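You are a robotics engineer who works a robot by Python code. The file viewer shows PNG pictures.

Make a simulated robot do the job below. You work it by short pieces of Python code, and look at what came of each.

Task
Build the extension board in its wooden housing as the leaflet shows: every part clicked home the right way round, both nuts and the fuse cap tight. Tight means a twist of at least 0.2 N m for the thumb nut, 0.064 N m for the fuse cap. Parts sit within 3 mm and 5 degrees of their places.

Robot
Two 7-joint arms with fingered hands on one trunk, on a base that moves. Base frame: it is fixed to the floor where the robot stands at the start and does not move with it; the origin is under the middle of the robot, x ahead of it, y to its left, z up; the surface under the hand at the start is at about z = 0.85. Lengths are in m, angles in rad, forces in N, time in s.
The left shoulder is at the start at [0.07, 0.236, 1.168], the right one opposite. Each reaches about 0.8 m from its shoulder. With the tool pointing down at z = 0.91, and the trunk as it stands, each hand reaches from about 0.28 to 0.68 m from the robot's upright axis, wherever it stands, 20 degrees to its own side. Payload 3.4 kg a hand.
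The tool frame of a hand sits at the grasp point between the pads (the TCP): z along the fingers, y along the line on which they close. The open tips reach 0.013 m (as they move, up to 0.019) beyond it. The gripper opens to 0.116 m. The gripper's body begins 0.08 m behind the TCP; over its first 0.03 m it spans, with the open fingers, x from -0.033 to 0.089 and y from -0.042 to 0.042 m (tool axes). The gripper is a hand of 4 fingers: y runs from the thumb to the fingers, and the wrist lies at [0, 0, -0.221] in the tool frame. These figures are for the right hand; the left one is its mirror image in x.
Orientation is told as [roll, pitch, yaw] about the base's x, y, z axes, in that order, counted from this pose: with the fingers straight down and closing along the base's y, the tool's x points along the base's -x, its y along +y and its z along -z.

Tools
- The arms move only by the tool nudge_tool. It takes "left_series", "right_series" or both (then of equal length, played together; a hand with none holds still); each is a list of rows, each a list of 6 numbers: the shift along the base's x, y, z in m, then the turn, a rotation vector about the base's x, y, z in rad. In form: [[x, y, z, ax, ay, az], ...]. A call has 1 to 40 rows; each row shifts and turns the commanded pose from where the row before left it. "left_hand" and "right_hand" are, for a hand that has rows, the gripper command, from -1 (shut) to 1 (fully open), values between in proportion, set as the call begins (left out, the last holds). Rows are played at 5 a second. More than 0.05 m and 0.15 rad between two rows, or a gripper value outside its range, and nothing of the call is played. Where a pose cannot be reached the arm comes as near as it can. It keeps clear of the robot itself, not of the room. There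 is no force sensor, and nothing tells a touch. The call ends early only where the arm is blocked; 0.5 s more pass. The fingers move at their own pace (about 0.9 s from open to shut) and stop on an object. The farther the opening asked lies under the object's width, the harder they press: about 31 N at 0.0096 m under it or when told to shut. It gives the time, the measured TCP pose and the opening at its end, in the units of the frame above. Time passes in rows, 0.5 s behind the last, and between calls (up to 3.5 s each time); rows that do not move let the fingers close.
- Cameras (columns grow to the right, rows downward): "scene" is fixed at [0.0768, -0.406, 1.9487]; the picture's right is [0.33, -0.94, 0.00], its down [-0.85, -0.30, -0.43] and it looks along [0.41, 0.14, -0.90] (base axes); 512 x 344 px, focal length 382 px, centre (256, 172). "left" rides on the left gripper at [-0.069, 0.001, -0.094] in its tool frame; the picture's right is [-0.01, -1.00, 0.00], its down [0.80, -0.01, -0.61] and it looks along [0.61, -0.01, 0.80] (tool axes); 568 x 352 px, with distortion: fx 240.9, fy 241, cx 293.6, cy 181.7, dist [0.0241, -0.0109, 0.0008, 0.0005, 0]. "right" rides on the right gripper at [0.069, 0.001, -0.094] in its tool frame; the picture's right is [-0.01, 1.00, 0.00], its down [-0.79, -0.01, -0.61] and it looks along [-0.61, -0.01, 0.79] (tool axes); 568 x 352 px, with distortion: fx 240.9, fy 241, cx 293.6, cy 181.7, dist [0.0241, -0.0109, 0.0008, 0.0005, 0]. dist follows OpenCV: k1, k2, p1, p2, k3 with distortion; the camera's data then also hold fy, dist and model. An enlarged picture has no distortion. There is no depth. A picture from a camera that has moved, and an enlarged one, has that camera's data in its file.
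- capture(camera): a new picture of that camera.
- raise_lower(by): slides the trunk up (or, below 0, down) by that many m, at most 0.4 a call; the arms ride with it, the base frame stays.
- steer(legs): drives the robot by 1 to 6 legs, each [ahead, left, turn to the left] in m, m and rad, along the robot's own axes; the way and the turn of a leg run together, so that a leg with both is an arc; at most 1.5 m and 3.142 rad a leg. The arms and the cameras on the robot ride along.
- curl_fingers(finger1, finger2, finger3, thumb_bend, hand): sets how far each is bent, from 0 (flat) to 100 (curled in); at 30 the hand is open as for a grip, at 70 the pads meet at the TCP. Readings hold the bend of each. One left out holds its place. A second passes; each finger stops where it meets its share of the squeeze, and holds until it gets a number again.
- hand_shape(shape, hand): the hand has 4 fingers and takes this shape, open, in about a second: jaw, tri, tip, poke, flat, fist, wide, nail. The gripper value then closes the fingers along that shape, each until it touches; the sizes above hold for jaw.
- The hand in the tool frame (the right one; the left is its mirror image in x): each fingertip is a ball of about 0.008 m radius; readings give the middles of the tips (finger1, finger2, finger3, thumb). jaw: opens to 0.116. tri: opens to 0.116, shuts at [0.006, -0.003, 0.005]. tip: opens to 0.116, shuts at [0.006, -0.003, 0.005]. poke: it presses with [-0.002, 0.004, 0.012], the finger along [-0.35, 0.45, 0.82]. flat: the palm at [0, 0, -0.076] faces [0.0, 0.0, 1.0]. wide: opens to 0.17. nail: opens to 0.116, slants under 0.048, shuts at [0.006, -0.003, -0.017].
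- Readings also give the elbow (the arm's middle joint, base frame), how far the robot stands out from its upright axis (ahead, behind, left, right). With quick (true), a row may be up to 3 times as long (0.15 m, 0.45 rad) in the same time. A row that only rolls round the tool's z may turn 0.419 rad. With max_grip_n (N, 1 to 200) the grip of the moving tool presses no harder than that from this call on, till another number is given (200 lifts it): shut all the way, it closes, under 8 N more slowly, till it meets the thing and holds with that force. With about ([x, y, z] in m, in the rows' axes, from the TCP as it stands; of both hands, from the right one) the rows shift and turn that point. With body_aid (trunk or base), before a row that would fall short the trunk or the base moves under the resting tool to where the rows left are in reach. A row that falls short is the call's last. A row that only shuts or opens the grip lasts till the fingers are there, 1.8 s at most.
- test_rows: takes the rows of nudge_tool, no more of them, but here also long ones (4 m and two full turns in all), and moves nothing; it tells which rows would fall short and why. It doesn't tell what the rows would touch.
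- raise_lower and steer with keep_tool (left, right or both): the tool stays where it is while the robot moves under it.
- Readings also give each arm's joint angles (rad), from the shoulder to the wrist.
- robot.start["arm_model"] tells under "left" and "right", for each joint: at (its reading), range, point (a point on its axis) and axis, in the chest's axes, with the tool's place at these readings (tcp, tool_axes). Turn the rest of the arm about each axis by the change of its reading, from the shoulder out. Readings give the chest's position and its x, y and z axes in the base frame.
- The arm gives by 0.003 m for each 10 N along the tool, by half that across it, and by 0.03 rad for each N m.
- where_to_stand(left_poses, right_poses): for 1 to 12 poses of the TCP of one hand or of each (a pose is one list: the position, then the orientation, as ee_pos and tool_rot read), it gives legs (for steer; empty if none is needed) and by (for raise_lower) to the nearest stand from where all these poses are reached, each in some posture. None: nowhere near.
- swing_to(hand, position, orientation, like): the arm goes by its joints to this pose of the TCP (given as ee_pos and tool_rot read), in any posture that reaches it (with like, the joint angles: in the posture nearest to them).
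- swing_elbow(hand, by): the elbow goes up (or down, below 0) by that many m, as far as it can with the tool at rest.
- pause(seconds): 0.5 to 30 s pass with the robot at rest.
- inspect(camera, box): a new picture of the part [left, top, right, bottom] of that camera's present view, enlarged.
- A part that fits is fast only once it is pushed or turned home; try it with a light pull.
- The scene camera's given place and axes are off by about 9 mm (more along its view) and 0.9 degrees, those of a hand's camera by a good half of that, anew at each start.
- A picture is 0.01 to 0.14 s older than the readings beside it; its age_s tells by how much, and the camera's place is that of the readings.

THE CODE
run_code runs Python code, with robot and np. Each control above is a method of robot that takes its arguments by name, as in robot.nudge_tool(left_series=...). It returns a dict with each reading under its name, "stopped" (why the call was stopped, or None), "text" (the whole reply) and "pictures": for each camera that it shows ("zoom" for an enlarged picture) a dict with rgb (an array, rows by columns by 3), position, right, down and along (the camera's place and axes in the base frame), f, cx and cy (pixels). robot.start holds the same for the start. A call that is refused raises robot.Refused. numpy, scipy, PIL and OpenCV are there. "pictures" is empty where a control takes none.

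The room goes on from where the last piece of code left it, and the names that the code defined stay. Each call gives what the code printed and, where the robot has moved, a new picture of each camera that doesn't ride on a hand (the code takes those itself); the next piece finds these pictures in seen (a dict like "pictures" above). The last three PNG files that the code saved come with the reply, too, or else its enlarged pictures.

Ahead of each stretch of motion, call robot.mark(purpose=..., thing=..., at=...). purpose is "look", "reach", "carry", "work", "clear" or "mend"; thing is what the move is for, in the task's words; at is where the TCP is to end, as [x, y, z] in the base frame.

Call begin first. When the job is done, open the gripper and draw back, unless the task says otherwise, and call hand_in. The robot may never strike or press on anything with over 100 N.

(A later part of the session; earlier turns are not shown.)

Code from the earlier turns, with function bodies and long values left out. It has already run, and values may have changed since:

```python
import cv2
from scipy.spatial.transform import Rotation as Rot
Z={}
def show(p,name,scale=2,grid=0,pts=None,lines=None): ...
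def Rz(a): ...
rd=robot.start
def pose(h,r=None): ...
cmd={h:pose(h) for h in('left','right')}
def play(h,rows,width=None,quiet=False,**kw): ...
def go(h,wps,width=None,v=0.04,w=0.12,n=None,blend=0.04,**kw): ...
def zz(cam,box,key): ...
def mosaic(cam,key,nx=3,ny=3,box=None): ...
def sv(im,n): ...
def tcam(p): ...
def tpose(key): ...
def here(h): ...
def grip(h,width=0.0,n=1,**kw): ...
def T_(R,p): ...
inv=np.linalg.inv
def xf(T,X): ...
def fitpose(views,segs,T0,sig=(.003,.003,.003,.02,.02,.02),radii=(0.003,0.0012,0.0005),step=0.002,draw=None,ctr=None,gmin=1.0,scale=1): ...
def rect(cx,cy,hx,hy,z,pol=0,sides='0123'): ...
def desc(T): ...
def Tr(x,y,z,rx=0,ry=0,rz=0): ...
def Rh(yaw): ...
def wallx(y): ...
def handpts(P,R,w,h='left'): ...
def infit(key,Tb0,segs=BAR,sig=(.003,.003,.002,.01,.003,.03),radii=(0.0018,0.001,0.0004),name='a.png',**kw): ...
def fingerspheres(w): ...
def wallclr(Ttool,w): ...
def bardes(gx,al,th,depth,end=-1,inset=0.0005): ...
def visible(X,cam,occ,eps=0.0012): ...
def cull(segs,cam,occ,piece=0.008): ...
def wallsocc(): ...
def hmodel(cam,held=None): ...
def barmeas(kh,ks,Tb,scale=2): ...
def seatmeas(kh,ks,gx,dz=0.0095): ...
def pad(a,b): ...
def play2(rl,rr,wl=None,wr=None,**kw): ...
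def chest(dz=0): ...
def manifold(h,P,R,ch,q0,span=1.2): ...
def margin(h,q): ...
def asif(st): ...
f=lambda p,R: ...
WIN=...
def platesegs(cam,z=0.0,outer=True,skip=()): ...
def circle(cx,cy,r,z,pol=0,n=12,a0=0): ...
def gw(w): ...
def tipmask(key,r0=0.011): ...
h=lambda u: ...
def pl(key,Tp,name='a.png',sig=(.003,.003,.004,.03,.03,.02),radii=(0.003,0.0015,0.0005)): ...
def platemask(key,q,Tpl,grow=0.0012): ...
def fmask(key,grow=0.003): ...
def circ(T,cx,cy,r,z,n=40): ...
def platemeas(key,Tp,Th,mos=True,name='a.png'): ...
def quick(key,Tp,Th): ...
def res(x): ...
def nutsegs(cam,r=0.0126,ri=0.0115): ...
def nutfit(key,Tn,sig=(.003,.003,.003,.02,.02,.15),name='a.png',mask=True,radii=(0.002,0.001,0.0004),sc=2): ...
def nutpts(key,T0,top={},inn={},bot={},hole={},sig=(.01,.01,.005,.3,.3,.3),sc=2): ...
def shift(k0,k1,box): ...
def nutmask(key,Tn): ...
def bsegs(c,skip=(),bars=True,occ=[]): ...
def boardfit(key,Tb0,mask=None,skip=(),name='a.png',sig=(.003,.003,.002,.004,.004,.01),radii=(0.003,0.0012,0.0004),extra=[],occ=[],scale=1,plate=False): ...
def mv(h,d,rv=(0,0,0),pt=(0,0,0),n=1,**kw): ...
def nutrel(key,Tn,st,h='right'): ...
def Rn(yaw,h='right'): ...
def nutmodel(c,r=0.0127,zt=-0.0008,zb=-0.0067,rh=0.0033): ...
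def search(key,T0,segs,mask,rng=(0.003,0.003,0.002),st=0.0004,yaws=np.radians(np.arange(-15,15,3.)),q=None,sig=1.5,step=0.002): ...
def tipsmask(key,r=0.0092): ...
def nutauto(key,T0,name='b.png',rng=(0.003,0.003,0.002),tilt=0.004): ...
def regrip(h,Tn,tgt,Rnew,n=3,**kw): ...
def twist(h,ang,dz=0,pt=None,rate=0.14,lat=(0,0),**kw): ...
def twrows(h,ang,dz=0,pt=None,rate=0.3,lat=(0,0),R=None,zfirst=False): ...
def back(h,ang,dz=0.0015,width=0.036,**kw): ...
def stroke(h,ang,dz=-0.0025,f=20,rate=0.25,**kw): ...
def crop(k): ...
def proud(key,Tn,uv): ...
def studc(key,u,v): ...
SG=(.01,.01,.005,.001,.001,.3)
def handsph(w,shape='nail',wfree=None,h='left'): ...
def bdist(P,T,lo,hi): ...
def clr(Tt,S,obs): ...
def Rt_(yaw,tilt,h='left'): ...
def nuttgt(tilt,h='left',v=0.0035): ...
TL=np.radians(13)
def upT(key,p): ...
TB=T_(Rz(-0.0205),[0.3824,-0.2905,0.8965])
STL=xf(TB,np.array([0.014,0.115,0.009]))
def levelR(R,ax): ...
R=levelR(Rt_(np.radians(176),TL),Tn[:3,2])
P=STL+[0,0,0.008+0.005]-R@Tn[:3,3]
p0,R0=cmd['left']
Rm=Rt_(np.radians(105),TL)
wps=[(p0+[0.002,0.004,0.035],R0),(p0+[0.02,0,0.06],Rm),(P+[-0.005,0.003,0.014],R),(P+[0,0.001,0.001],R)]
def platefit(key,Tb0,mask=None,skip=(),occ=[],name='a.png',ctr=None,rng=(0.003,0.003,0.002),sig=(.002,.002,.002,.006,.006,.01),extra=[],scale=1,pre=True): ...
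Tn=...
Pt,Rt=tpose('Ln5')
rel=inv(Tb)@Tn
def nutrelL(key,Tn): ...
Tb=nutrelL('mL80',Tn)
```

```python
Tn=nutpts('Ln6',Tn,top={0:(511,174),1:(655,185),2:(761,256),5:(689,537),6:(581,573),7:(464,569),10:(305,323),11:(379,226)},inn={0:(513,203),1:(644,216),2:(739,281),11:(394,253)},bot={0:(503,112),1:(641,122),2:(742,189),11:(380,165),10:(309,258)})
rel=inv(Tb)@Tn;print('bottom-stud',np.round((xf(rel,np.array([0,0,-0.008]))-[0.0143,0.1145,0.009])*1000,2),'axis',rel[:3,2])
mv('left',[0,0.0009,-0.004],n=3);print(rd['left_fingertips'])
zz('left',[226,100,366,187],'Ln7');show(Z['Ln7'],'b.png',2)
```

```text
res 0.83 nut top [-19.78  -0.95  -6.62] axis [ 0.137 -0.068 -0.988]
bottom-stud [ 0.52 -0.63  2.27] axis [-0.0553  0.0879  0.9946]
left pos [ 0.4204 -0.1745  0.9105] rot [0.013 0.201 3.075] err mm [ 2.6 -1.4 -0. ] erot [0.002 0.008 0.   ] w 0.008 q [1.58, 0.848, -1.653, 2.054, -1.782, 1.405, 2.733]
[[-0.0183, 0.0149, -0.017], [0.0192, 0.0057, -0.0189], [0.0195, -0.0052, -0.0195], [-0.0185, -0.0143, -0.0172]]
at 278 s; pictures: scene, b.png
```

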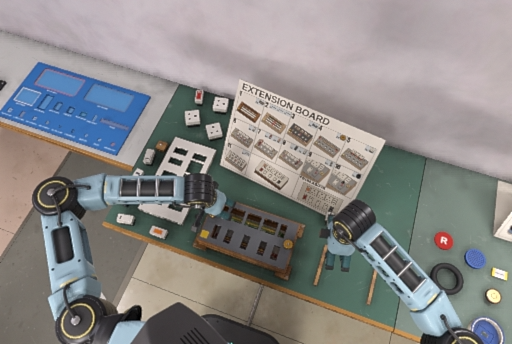

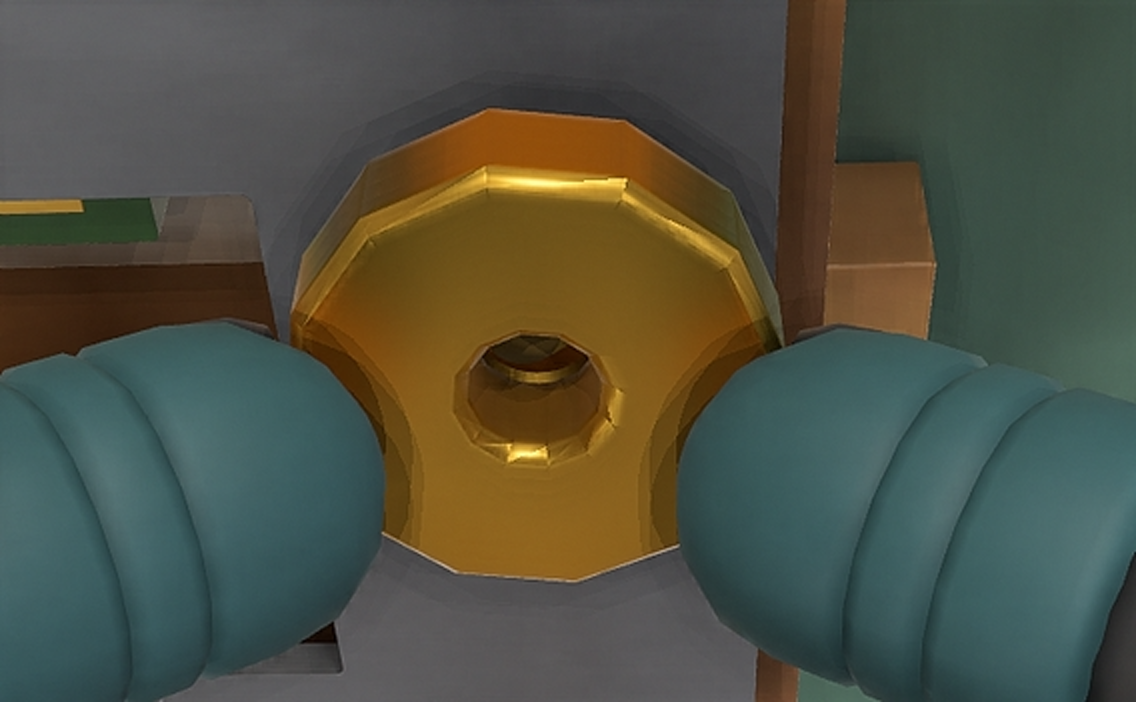

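```python
Tn=nutpts('Ln7',Tn,top={0:(485,165),1:(629,178),2:(739,250),5:(679,546),6:(575,582),7:(457,573),8:(384,535) if False else (457,573),10:(292,316),11:(360,216)} if False else {0:(485,165),1:(629,178),2:(739,250),6:(575,582),7:(457,573),10:(292,316),11:(360,216)},inn={0:(489,193),1:(618,206),2:(716,273),11:(377,241)},bot={0:(487,108),1:(626,120),2:(730,189),11:(366,162),10:(300,258)})
Tb=nutrelL('mL81',Tn)
show(tcam(Z['Ln7']),'b.png',2,lines=[circ(Tb,0.0143,0.1145,0.002,0.009),circ(Tn,0,0,0.0033,-0.007)])
zz('scene',[200,200,236,226],'t');show(Z['t'],'c.png',2)
```

```text
res 0.75 nut top [-19.71  -0.18  -6.21] axis [ 0.076 -0.006 -0.997]
  search 1.91 [0.2 0.2 0.4] 0
  fit n=212 med=0.063mm inl=0.92 dx=[0.3 0.2 0.1 1.5 0.9 4.7]
bottom-stud [ 1.05  0.31 -1.08] axis [-0.1247  0.0276  0.9918]
at 278 s; pictures: a.png, b.png, c.png
```

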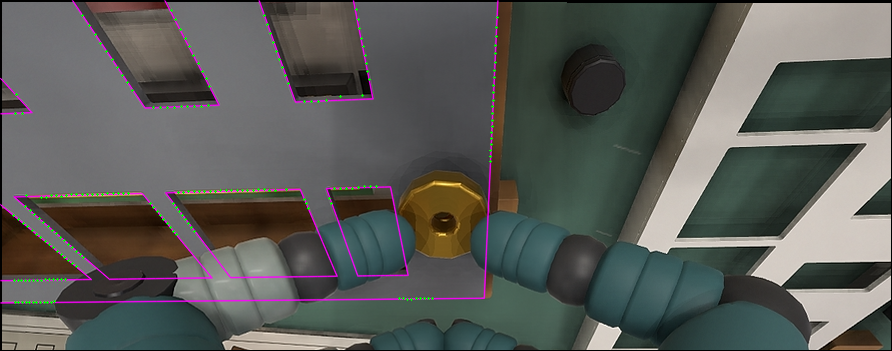

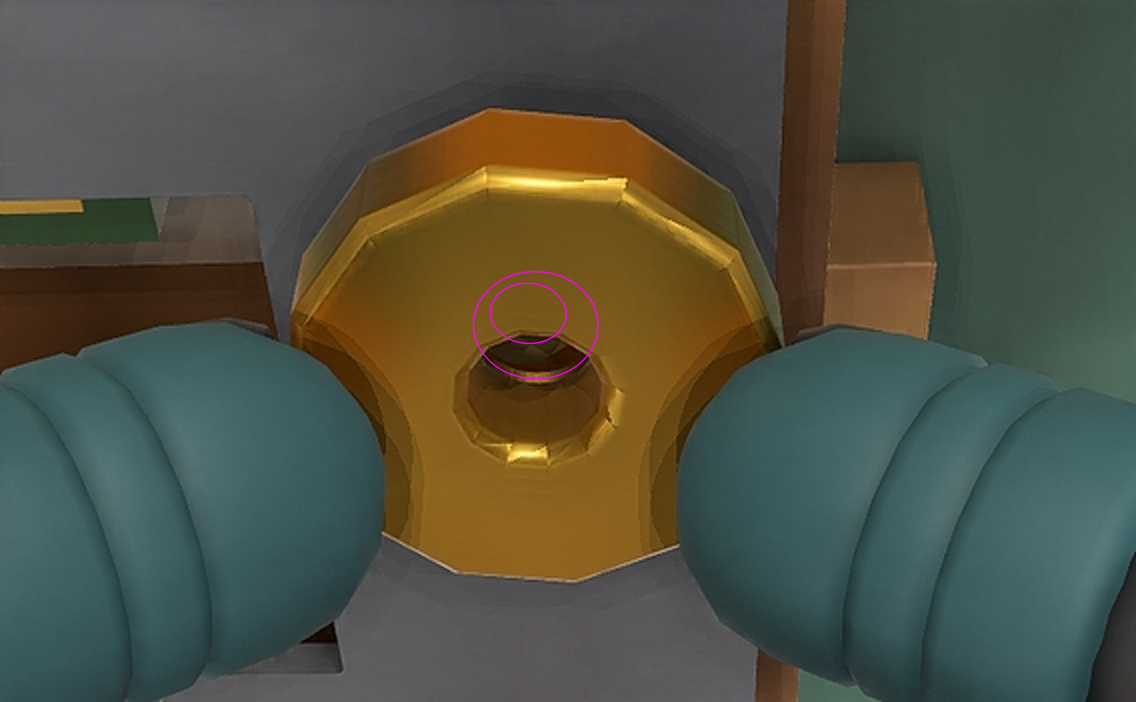

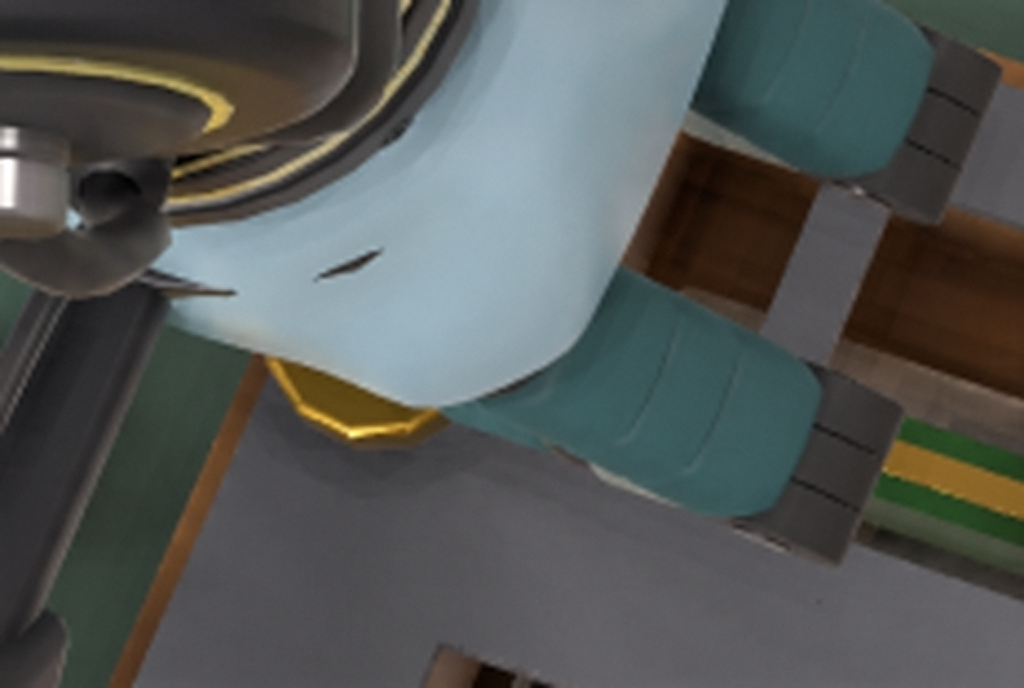

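```python
mv('left',[0.0006,-0.0001,-0.0035],n=3);print(rd['left_fingertips'])
zz('left',[226,100,366,187],'Ln8');show(Z['Ln8'],'b.png',2)
```

```text
left pos [ 0.4196 -0.1777  0.9072] rot [0.014 0.198 3.076] err mm [ 1.2 -4.5  0.2] erot [0.001 0.011 0.001] w 0.0041 q [1.573, 0.84, -1.656, 2.051, -1.789, 1.401, 2.74]
[[-0.0192, 0.0122, -0.0196], [0.019, 0.0059, -0.0179], [0.0192, -0.0063, -0.0178], [-0.0186, -0.0092, -0.0192]]
at 280 s; pictures: scene, b.png
```

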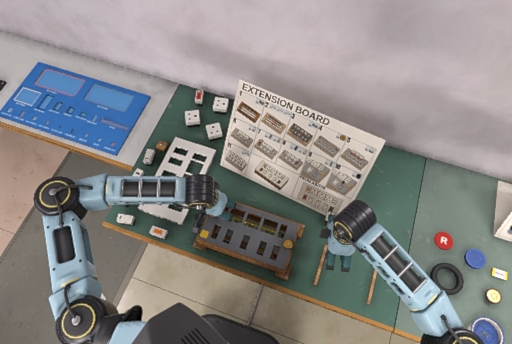

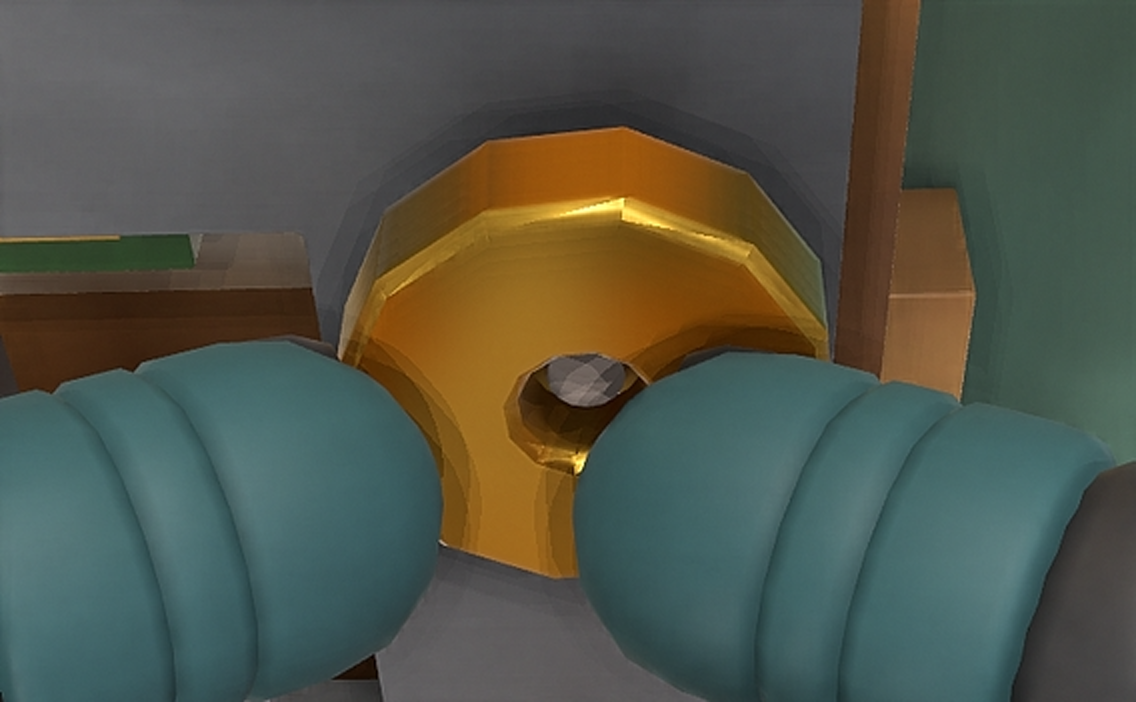

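```python
robot.mark(purpose='reach',thing='left thumb nut',at=[0.418,-0.175,0.904])
grip('left',0.033)
zz('left',[226,100,366,187],'Ln9');show(Z['Ln9'],'b.png',2)
```

```text
left pos [ 0.4197 -0.1756  0.9063] rot [0.014 0.2   3.074] err mm [ 1.3 -2.4 -0.7] erot [ 0.001  0.009 -0.001] w 0.0331 q [1.573, 0.843, -1.658, 2.053, -1.792, 1.4, 2.737]
at 281 s; pictures: scene, b.png
```

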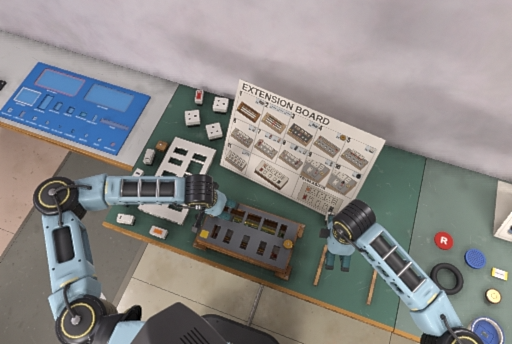

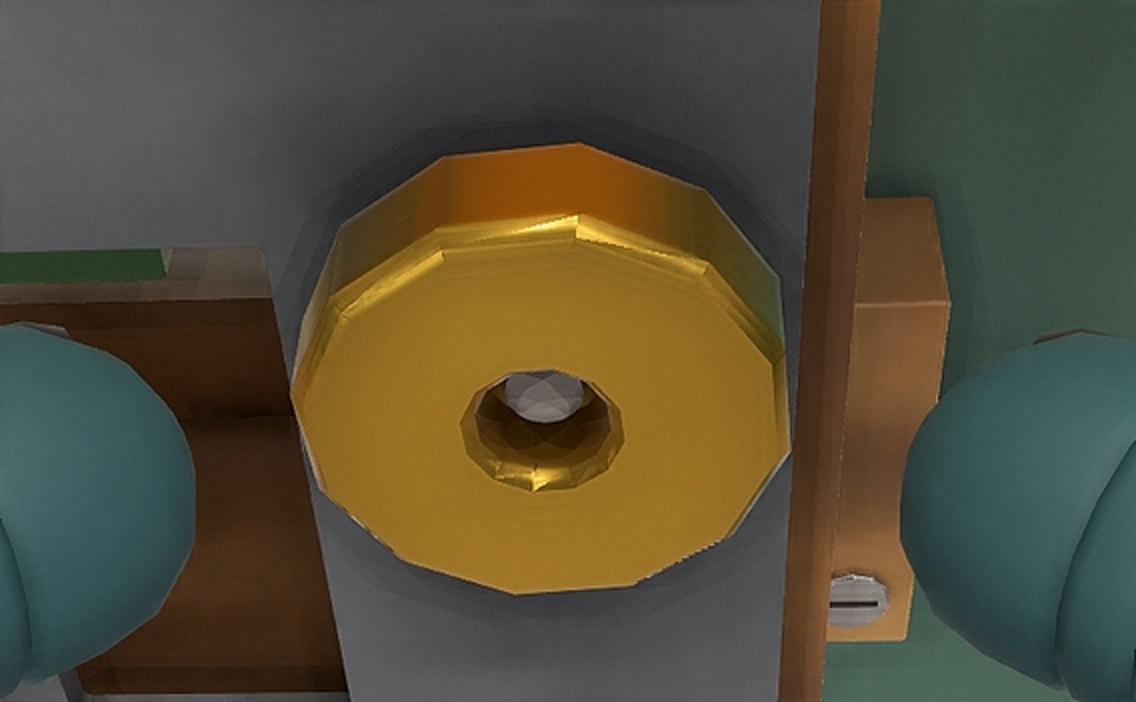

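```python
Tn=nutpts('Ln9',upT('Ln9',[-0.018,0,-0.007]),sig=SG,top={0:(577,214),1:(709,257),2:(783,348),3:(791,451),4:(736,537),5:(634,586),6:(515,596),7:(402,561),8:(319,488),9:(289,392),10:(329,298),11:(437,228)},inn={0:(576,239),1:(699,281),2:(768,362),10:(344,318),11:(445,257)},bot={0:(579,143),1:(706,187),2:(779,276),11:(442,157),10:(339,227)})
proud('Ln9',Tn,(545,393))
TGT=np.array([-0.0202,-0.0004,-0.0097])
regrip('left',Tn,TGT,Rn(np.radians(181),'left'))
zz('left',[226,100,366,187],'Ln10');show(Z['Ln10'],'b.png',2)
```

```text
res 1.03 nut top [-18.86  -0.66  -7.97] axis [ 0.199  0.012 -0.98 ]
  proud [ 0.   -0.03 -3.03] world spin 19.0
  move [ 1.   2.1 -3.8]
left pos [ 0.4182 -0.1721  0.9008] rot [ 0.004  0.083 -3.123] err mm [-1.2 -1.  -2.4] erot [-0.004  0.006  0.001] w 0.0332 q [1.583, 0.791, -1.67, 1.943, -1.674, 1.449, 2.751]
at 282 s; pictures: scene, b.png
```

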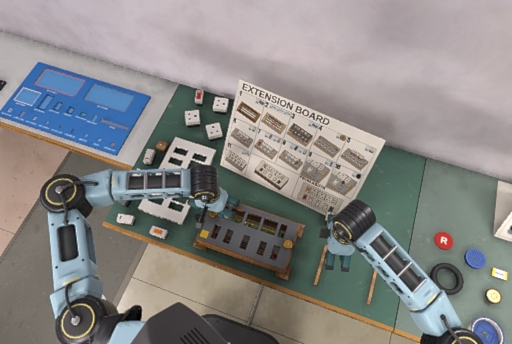

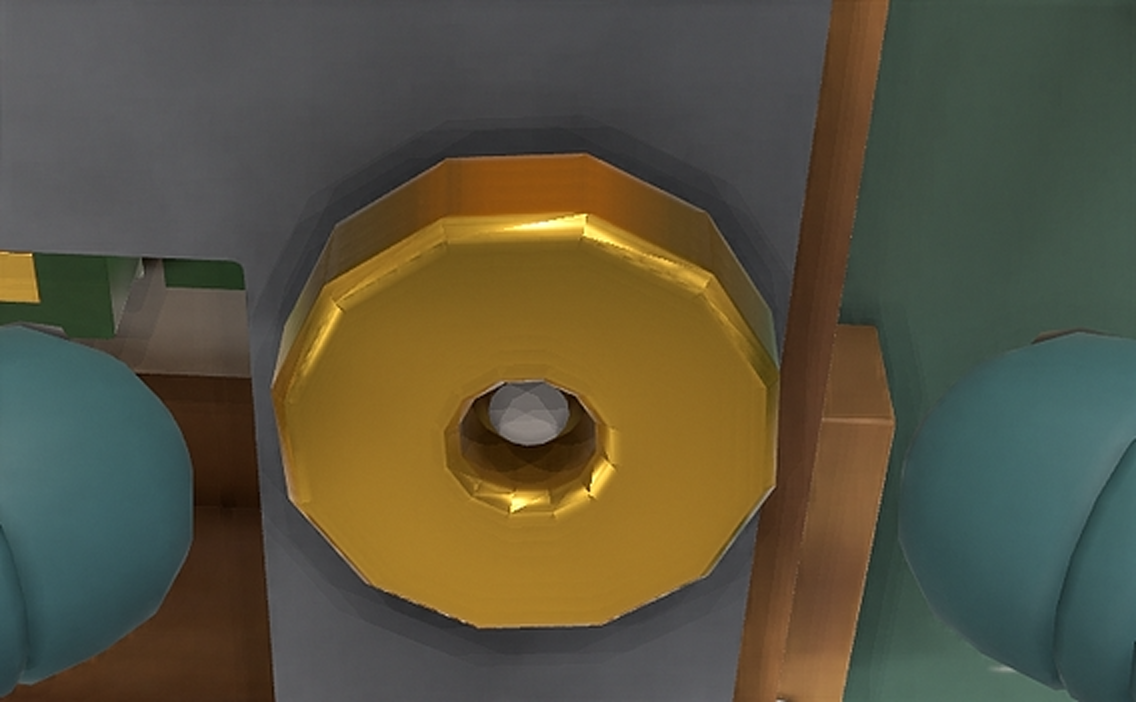

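```python
Tn=nutpts('Ln10',upT('Ln10',TGT),sig=SG,top={0:(587,212),1:(713,272),2:(779,377),3:(775,490),4:(705,578),5:(597,626),6:(478,628),7:(368,584),8:(289,502),9:(272,391),10:(325,284),11:(443,216)},inn={0:(582,241),1:(697,293),2:(759,387),10:(340,307),11:(449,245)},bot={0:(586,153),1:(708,211),11:(446,158),10:(335,224)})
d=cmd['left'][1]@(Tn[:3,3]-TGT);print(d*1000)
mv('left',d*[0.8,0.8,0.6])
zz('left',[226,100,366,187],'Ln11')
robot.mark(purpose='work',thing='left thumb nut',at=[0.39,-0.158,0.90])
def cropL(k): return cv2.resize(Z[k]['rgb'][40:330,115:415],None,fx=1.8,fy=1.8,interpolation=cv2.INTER_CUBIC)
stroke('left',np.radians(105),dz=-0.002,f=16,rate=0.2)
zz('left',[226,100,366,187],'Ln12')
sv(np.hstack([cropL(k) for k in('Ln11','Ln12')]),'a.png')
```

```text
res 0.97 nut top [-19.24   0.08 -10.06] axis [ 0.083  0.003 -0.997]
[ 0.9299 -0.4684  0.4438]
left pos [ 0.4204 -0.174   0.9016] rot [ 0.004  0.081 -3.123] err mm [ 0.2 -2.5 -1.9] erot [-0.004  0.008  0.001] w 0.0332 q [1.583, 0.787, -1.669, 1.937, -1.672, 1.449, 2.749]
left pos [ 0.3941 -0.1951  0.9017] rot [-0.002  0.079  1.323] err mm [-0.4 -3.8  0.2] erot [ 0.01  -0.004 -0.003] w 0.0083 q [1.566, 0.78, -1.642, 1.941, -1.555, 1.436, 0.913]
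[[-0.0196, 0.0157, -0.0183], [0.0191, 0.0052, -0.0196], [0.0194, -0.005, -0.0191], [-0.0188, -0.0138, -0.0182]]
at 287 s; pictures: scene, a.png
```

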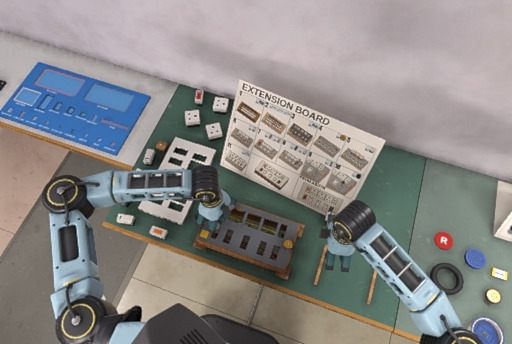

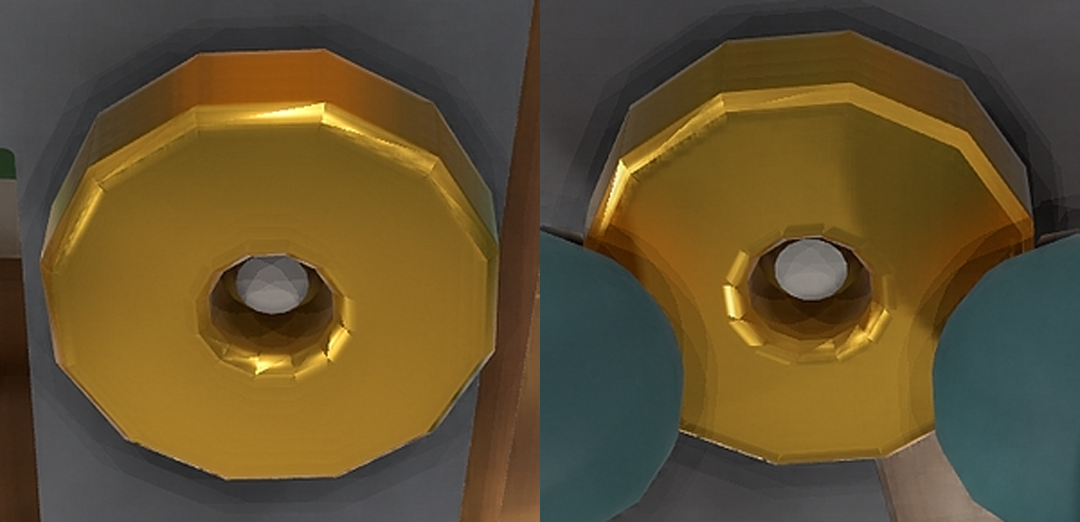

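```python
def okgrip(h):
    t=np.array(rd[h+'_fingertips']);w=t[0,1]-t[3,1];e=pose(h)[0]-cmd[h][0]
    return 0.026<w<0.038 and np.hypot(e[0],e[1])<0.0065
play('left',twrows('left',-np.radians(213),dz=-0.0012,rate=0.25),quick=True);print(rd['left_fingertips'])
zz('left',[226,100,366,187],'Ln13');ks=['Ln13']
if okgrip('left'):
    back('left',np.radians(320));zz('left',[226,100,366,187],'Ln14');ks+=['Ln14']
    stroke('left',np.radians(320),f=18);zz('left',[226,100,366,187],'Ln15');ks+=['Ln15']
sv(np.hstack([cropL(k) for k in ks]),'a.png')
```

```text
left pos [ 0.4145 -0.16    0.9018] rot [ 0.002  0.077 -2.395] err mm [-0.4 -2.2  1.5] erot [-0.01   0.008 -0.004] w 0.0082 q [1.585, 0.792, -1.674, 1.936, -1.669, 1.503, -2.815]
[[-0.0184, 0.0143, -0.0179], [0.0191, 0.0052, -0.0196], [0.0194, -0.005, -0.0191], [-0.0188, -0.0138, -0.0182]]
left pos [ 0.4203 -0.1714  0.8989] rot [ 0.     0.086 -3.091] err mm [ 0.2 -0.6 -2.9] erot [-0.     0.003 -0.002] w 0.0359 q [1.573, 0.787, -1.662, 1.937, -1.684, 1.456, 2.784]
left pos [ 0.4148 -0.1591  0.8997] rot [ 0.002  0.079 -2.388] err mm [-0.1 -1.3  0.4] erot [-0.009  0.006  0.003] w 0.0085 q [1.604, 0.791, -1.695, 1.932, -1.662, 1.492, -2.808]
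[[-0.0192, 0.0132, -0.0196], [0.02, 0.0046, -0.0187], [0.0197, -0.0056, -0.0186], [-0.0191, -0.0139, -0.0183]]
at 302 s; pictures: scene, a.png
```

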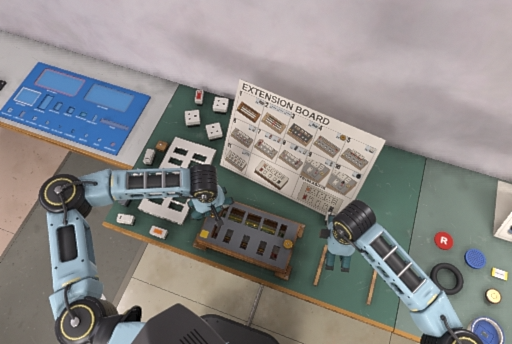

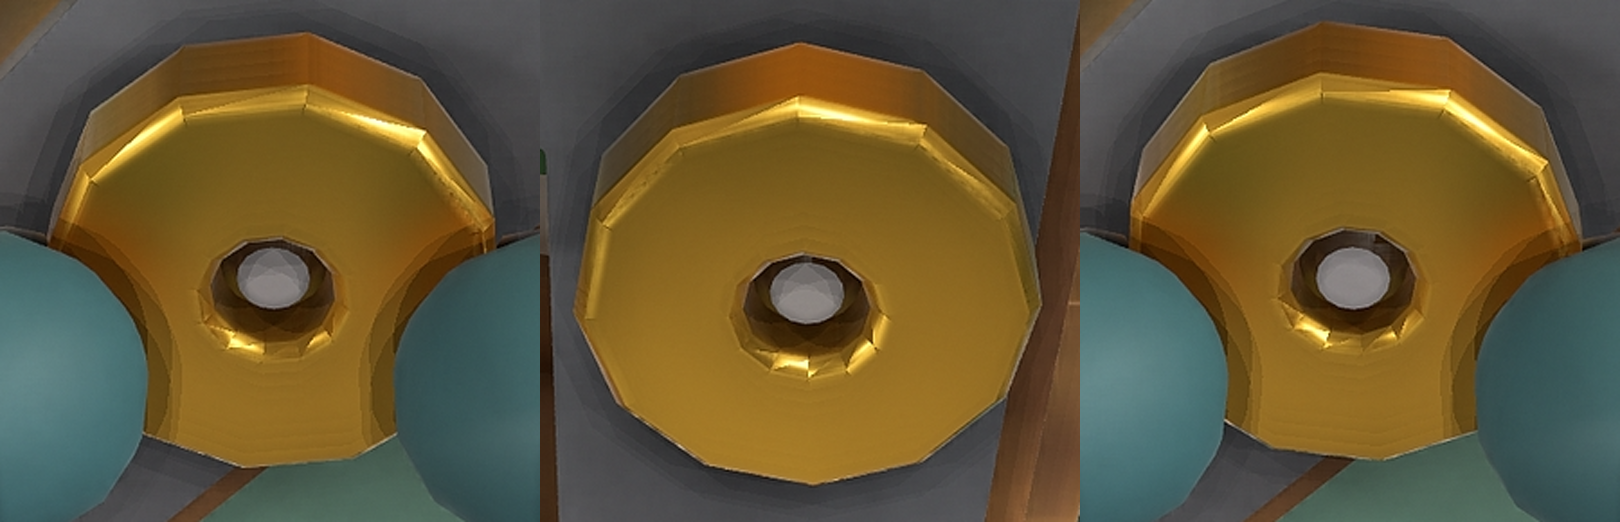

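```python
ks=[]
for i in range(2):
    back('left',np.radians(320),dz=0.0017)
    stroke('left',np.radians(320),f=18);k=f'Ln{16+i}';zz('left',[226,100,366,187],k);ks+=[k]
    if not okgrip('left'): print('slid');break
sv(np.hstack([cropL(k) for k in ks]),'a.png')
```

```text
left pos [ 0.4219 -0.1723  0.9005] rot [ 0.004  0.082 -3.094] err mm [ 1.8 -1.5 -0.5] erot [-0.004  0.007 -0.005] w 0.0358 q [1.574, 0.785, -1.66, 1.929, -1.677, 1.456, 2.773]
left pos [ 0.4142 -0.1587  0.9003] rot [ 0.     0.084 -2.387] err mm [-0.7 -0.9  1.8] erot [-0.004  0.004  0.004] w 0.0089 q [1.625, 0.789, -1.709, 1.939, -1.655, 1.491, -2.801]
[[-0.019, 0.0139, -0.0188], [0.0195, 0.0051, -0.0191], [0.0193, -0.0057, -0.0184], [-0.0193, -0.0137, -0.0178]]
left pos [ 0.4194 -0.1727  0.8977] rot [-0.001  0.082 -3.089] err mm [-0.7 -1.9 -2.5] erot [0.001 0.007 0.   ] w 0.0359 q [1.58, 0.787, -1.67, 1.937, -1.679, 1.45, 2.786]
left pos [ 0.4137 -0.1604  0.9007] rot [ 0.002  0.082 -2.392] err mm [-1.2 -2.6  3. ] erot [-0.007  0.004 -0.001] w 0.0084 q [1.618, 0.789, -1.712, 1.937, -1.658, 1.482, -2.806]
[[-0.0192, 0.0146, -0.018], [0.0194, 0.0044, -0.0198], [0.0194, -0.0045, -0.0193], [-0.0201, -0.0145, -0.0189]]
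at 325 s; pictures: scene, a.png
```

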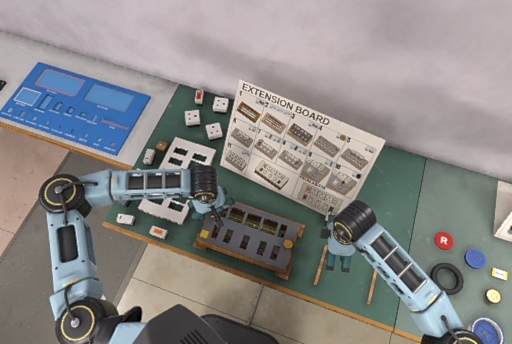

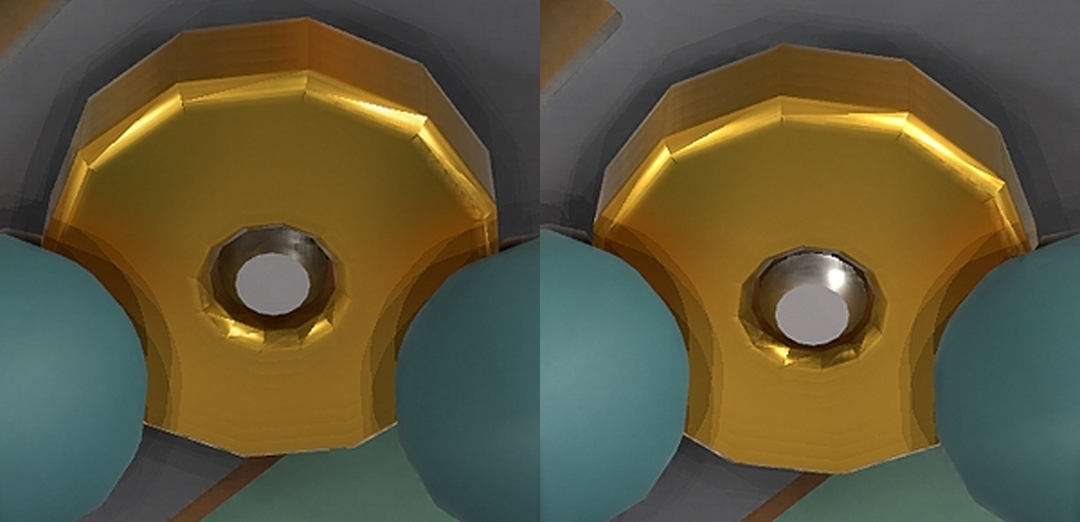

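```python
back('left',np.radians(321),dz=0.002)
zz('left',[226,100,366,187],'Ln18');show(Z['Ln18'],'a.png',2)
```

```text
left pos [ 0.4195 -0.17    0.8972] rot [-0.003  0.082 -3.067] err mm [-0.6  0.4 -2.5] erot [0.002 0.008 0.005] w 0.0352 q [1.578, 0.789, -1.67, 1.936, -1.682, 1.452, 2.803]
at 330 s; pictures: scene, a.png
```

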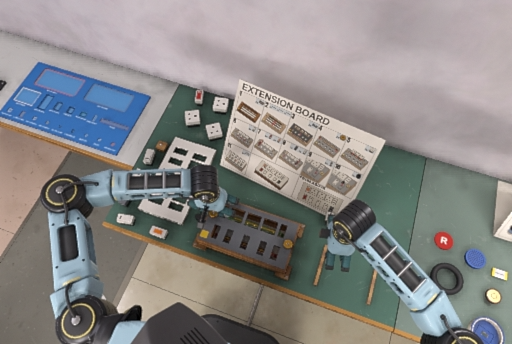

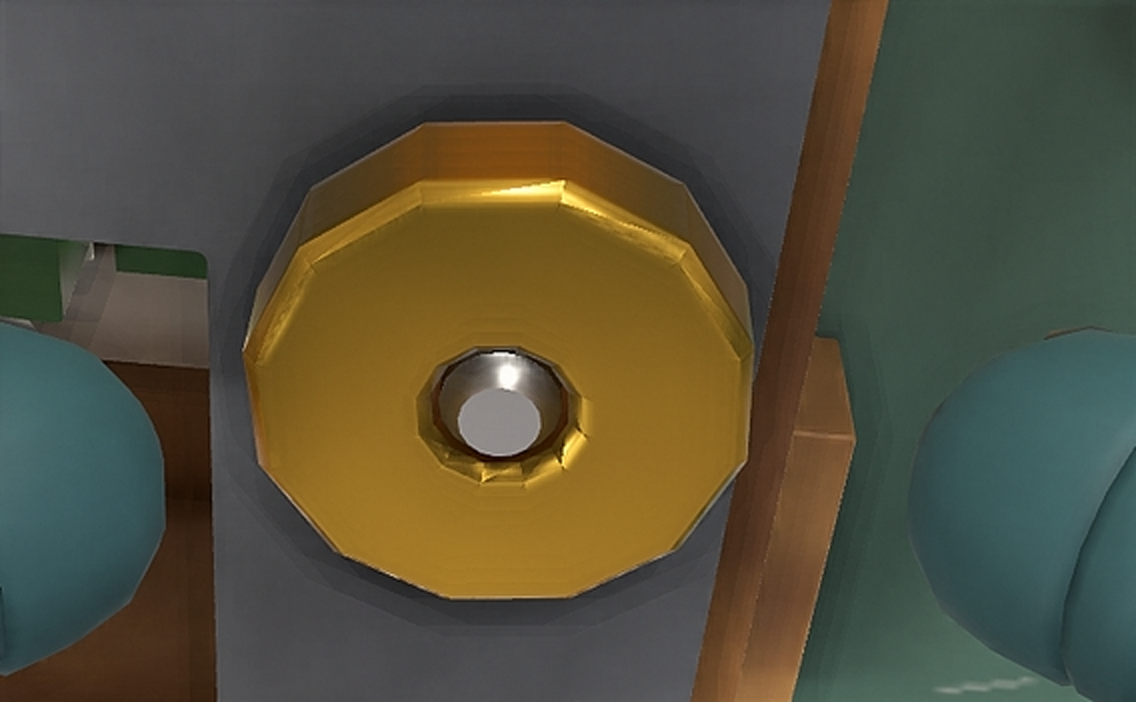

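```python
Tn=nutpts('Ln18',upT('Ln18',TGT)@Tr(0,0,0,0,0,-0.25),sig=SG,top={0:(565,179),1:(691,244),2:(753,353),3:(747,466),4:(675,551),5:(564,598),6:(444,598),7:(335,552),8:(259,466),9:(243,352),10:(299,246),11:(418,181)},inn={0:(560,208),1:(675,265),2:(734,359),10:(316,270),11:(424,210)},bot={0:(565,122),1:(685,183),11:(422,123),10:(311,187)})
proud('Ln18',Tn,studc('Ln18',499,422))
```

```text
res 0.95 nut top [-20.62   1.46  -9.45] axis [ 0.085 -0.001 -0.996]
  proud [-0.    0.02  0.44] world spin 20.2
at 330 s; pictures: none, as the robot has not moved
```

```python
d=cmd['left'][1]@(Tn[:3,3]-TGT);mv('left',d*[0.7,0.7,0])
grip('left',0.0,max_grip_n=28,quiet=True)
play('left',twrows('left',-np.radians(50),dz=-0.006,rate=0.14));print(rd['left_fingertips'])
def yawerr(h):
    P,R=here(h);return Rot.from_matrix(R@cmd[h][1].T).as_rotvec()[2]
zz('left',[226,100,366,187],'Lt0');ks=['Lt0'];tot=50
for i in range(12):
    play('left',twrows('left',-np.radians(14),rate=0.125),quiet=True);tot+=14;e=yawerr('left')
    k=f'Lt{i+1}';zz('left',[226,100,366,187],k);ks.append(k);print(tot,round(e,4),np.round((pose('left')[0]-cmd['left'][0])*1000,1),rd['left_fingertips'][0],rd['left_fingertips'][3])
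    if e>0.012 or not okgrip('left'): break
sv(np.hstack([cropL(k) for k in ks[-3:]]),'a.png')
```

```text
left pos [ 0.421  -0.1719  0.8991] rot [-0.003  0.082 -3.069] err mm [ 1.1 -0.1 -0.6] erot [0.002 0.008 0.003] w 0.0352 q [1.58, 0.784, -1.67, 1.932, -1.681, 1.454, 2.803]
left pos [ 0.4136 -0.1889  0.8987] rot [0.    0.08  2.339] err mm [ 0.1 -1.1  5. ] erot [0.007 0.007 0.   ] w 0.0089 q [1.583, 0.773, -1.674, 1.925, -1.625, 1.403, 1.927]
[[-0.0188, 0.0137, -0.0189], [0.0191, 0.0055, -0.0189], [0.0191, -0.0051, -0.0185], [-0.0187, -0.0146, -0.0178]]
64 0.0 [-0.2 -2.2  3.7] [-0.0188, 0.0137, -0.0189] [-0.0187, -0.0146, -0.0178]
78 0.0044 [ 0.5 -0.9  3.7] [-0.0188, 0.0137, -0.0189] [-0.0187, -0.0146, -0.0178]
92 0.0033 [ 0.8 -0.4  4.2] [-0.0188, 0.0137, -0.0189] [-0.019, -0.0134, -0.0189]
106 -0.0014 [ 0.1 -3.2  4.1] [-0.0188, 0.0137, -0.0189] [-0.019, -0.0134, -0.0189]
120 0.0005 [-0.6 -2.9  3.9] [-0.0188, 0.0137, -0.0189] [-0.019, -0.0134, -0.0189]
134 0.0022 [-0.4 -1.6  4.9] [-0.0188, 0.0137, -0.0189] [-0.019, -0.0134, -0.0189]
148 0.0027 [-0.1 -1.1  4.1] [-0.0188, 0.0137, -0.0189] [-0.019, -0.0134, -0.0189]
162 0.0001 [-0.4 -0.8  3.9] [-0.0188, 0.0137, -0.0189] [-0.019, -0.0134, -0.0189]
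176 -0.0008 [-1.5 -1.   4.2] [-0.0188, 0.0137, -0.0189] [-0.019, -0.0134, -0.0189]
190 -0.0017 [-1.9 -0.6  4.2] [-0.0188, 0.0137, -0.0189] [-0.019, -0.0134, -0.0189]
204 -0.0021 [-1.3 -0.7  4.6] [-0.0188, 0.0137, -0.0189] [-0.019, -0.0134, -0.0189]
218 0.0001 [-1.  -0.8  3.6] [-0.0188, 0.0137, -0.0189] [-0.019, -0.0134, -0.0189]
at 347 s; pictures: scene, a.png
```

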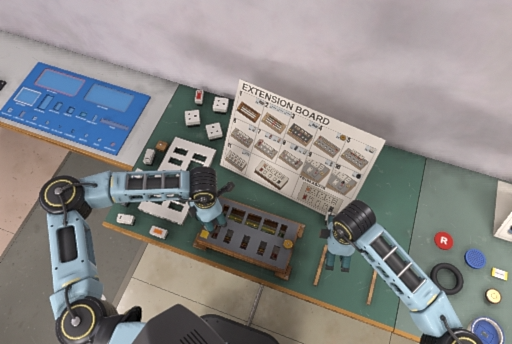

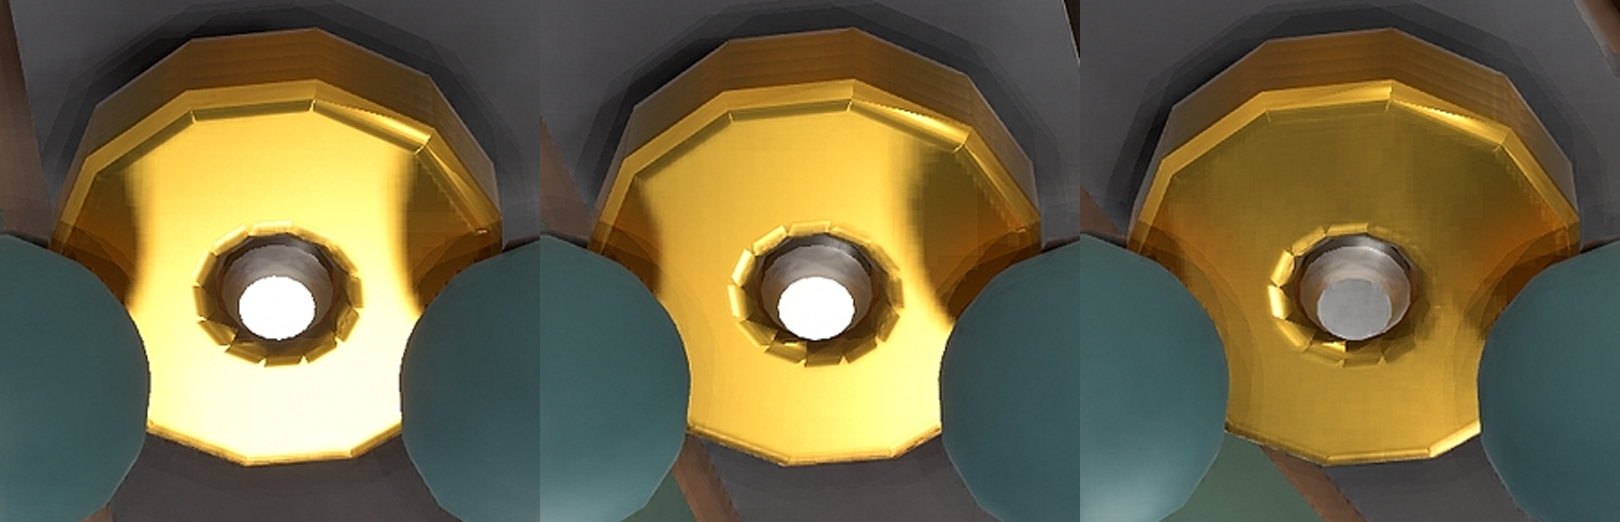

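```python
for i,a in enumerate([25,20,20,15,15,12]):
    if rd['left_joint angles'][6]-np.radians(a)<-2.93: break
    play('left',twrows('left',-np.radians(a),rate=0.135,dz=-0.0003),quiet=True);tot+=a;e=yawerr('left')
    k=f'Lu{i+1}';zz('left',[226,100,366,187],k);ks.append(k);print(tot,round(e,4),np.round((pose('left')[0]-cmd['left'][0])*1000,1),rd['left_fingertips'][0],rd['left_fingertips'][3],rd['left_joint angles'][6])
    if e>0.011 or not okgrip('left'): break
sv(np.hstack([cropL(k) for k in ks[-3:]]),'a.png')
```

```text
243 0.0051 [-0.2 -0.4  3.3] [-0.0188, 0.0137, -0.0189] [-0.019, -0.0134, -0.0189] -1.44
263 0.0059 [-0.7 -0.6  4.2] [-0.0188, 0.0137, -0.0189] [-0.019, -0.0134, -0.0189] -1.789
283 0.0168 [-1.6  0.4  5.4] [-0.0188, 0.0137, -0.0189] [-0.019, -0.0134, -0.0189] -2.133
at 350 s; pictures: scene, a.png
```

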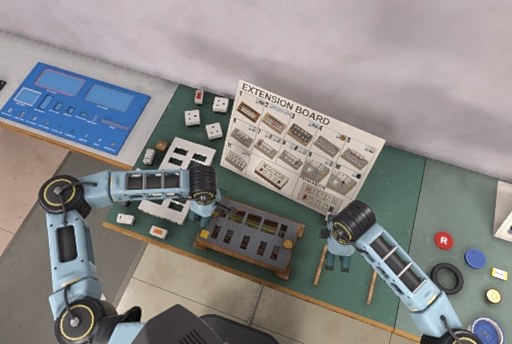

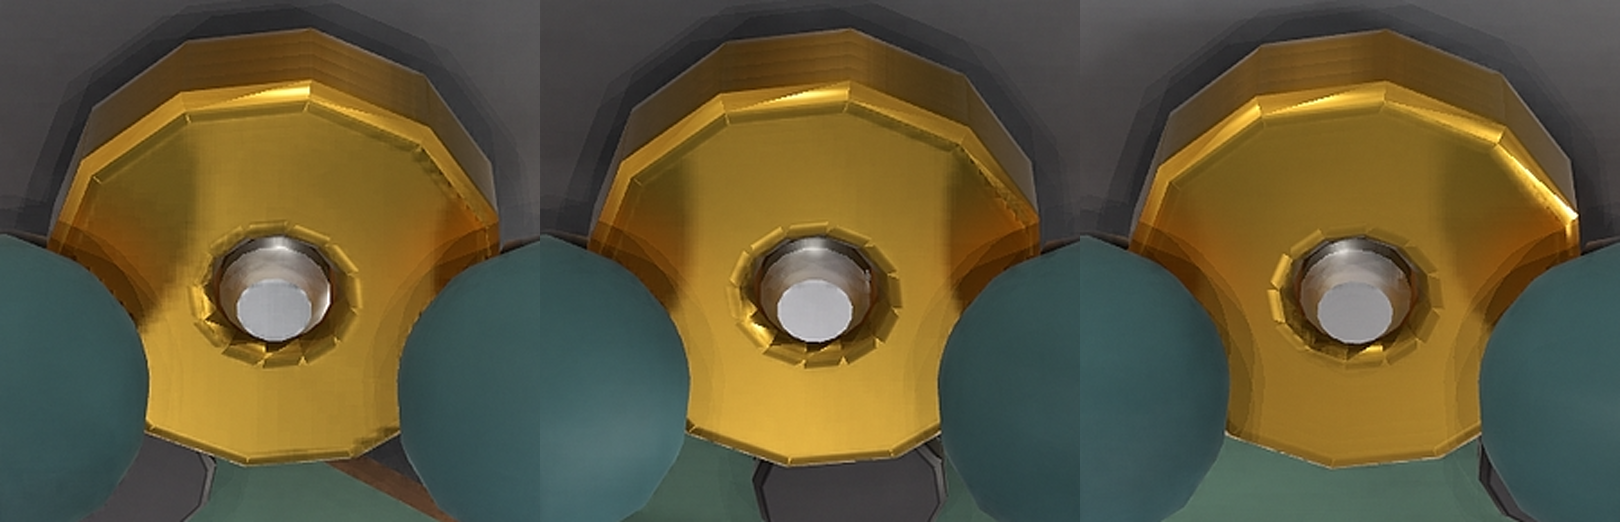

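```python
play('left',twrows('left',-np.radians(8),rate=0.05,dz=-0.0015));e=yawerr('left')
zz('left',[226,100,366,187],'Lu9');print(round(e,4),rd['left_fingertips'])
sv(np.hstack([cropL(k) for k in [ks[-1],'Lu9']]),'a.png')
```

```text
left pos [ 0.4052 -0.1539  0.8972] rot [ 0.005  0.074 -1.847] err mm [-0.6 -0.5  5.9] erot [-0.016 -0.     0.02 ] w 0.0094 q [1.588, 0.796, -1.689, 1.937, -1.649, 1.52, -2.271]
0.0194 [[-0.0188, 0.0137, -0.0189], [0.0197, 0.0046, -0.0187], [0.0191, -0.0051, -0.0185], [-0.019, -0.0134, -0.0189]]
at 351 s; pictures: scene, a.png
```

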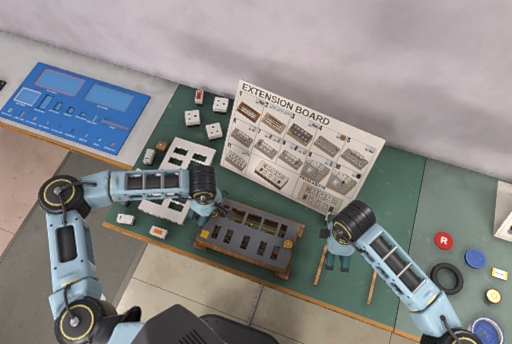

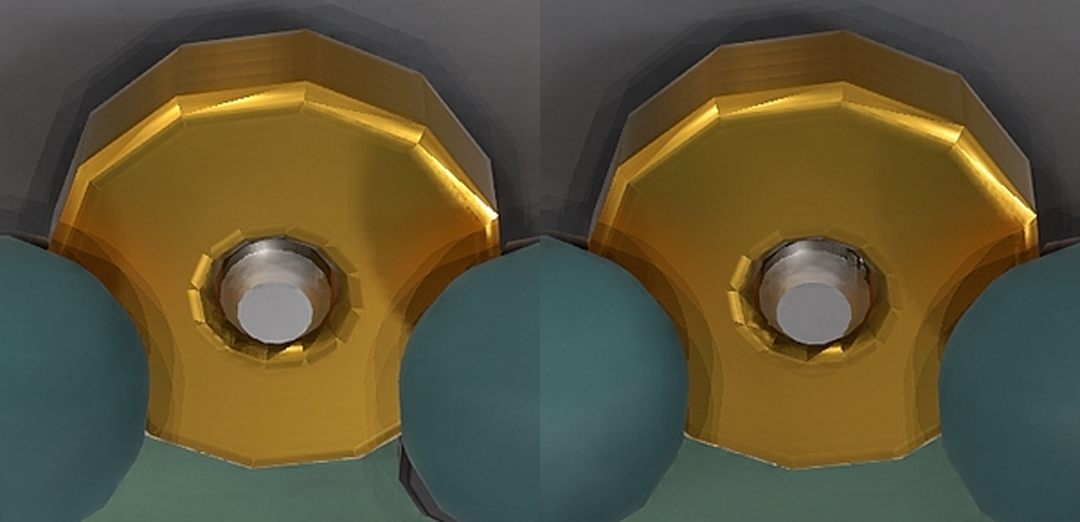

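```python
play('left',twrows('left',-np.radians(10),rate=0.06));e=yawerr('left')
zz('left',[226,100,366,187],'Lu10');print(round(e,4),rd['left_fingertips'])
sv(np.hstack([cropL(k) for k in ['Lu9','Lu10']]),'a.png')
```

```text
left pos [ 0.4084 -0.1537  0.8975] rot [ 0.004  0.075 -2.023] err mm [-0.7  1.1  6.2] erot [-0.015  0.003  0.019] w 0.0092 q [1.621, 0.789, -1.719, 1.934, -1.639, 1.496, -2.442]
0.0189 [[-0.0188, 0.0137, -0.0189], [0.0197, 0.0046, -0.0187], [0.0191, -0.0051, -0.0185], [-0.019, -0.0134, -0.0189]]
at 353 s; pictures: scene, a.png
```

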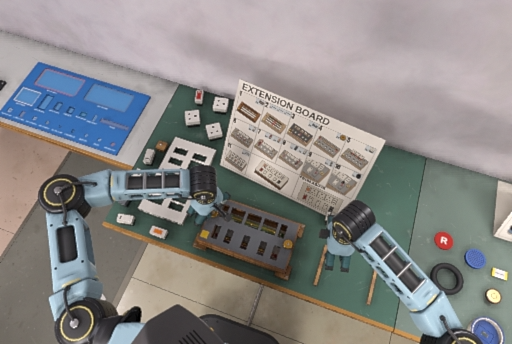

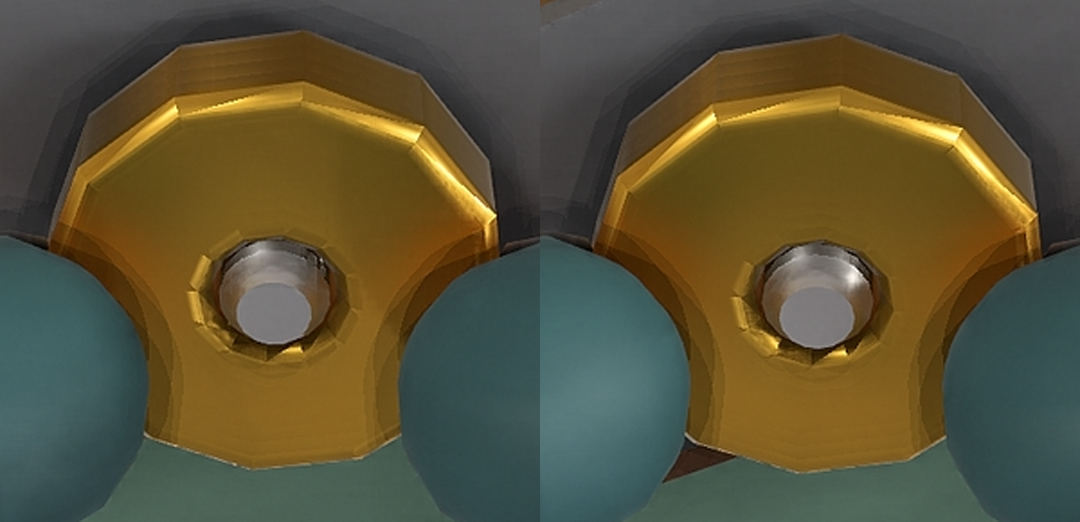

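```python
ks=['Lu10']
for i in range(2):
    play('left',twrows('left',-np.radians(13),rate=0.08),quiet=True);e=yawerr('left')
    k=f'Lv{i}';zz('left',[226,100,366,187],k);ks.append(k);print(round(e,4),np.round((pose('left')[0]-cmd['left'][0])*1000,1),rd['left_fingertips'],rd['left_joint angles'][6])
    if not okgrip('left'): break
sv(np.hstack([cropL(k) for k in ks]),'a.png')
```

```text
0.0234 [ 0.1 -1.4  5.8] [[-0.0188, 0.0137, -0.0189], [0.0197, 0.0046, -0.0187], [0.0191, -0.0051, -0.0185], [-0.0189, -0.0157, -0.0187]] -2.667
0.02 [-1.5 -2.   5.8] [[-0.0194, 0.015, -0.0185], [0.0197, 0.0046, -0.0187], [0.0191, -0.0051, -0.0185], [-0.0189, -0.0157, -0.0187]] -2.89
at 355 s; pictures: scene, a.png
```

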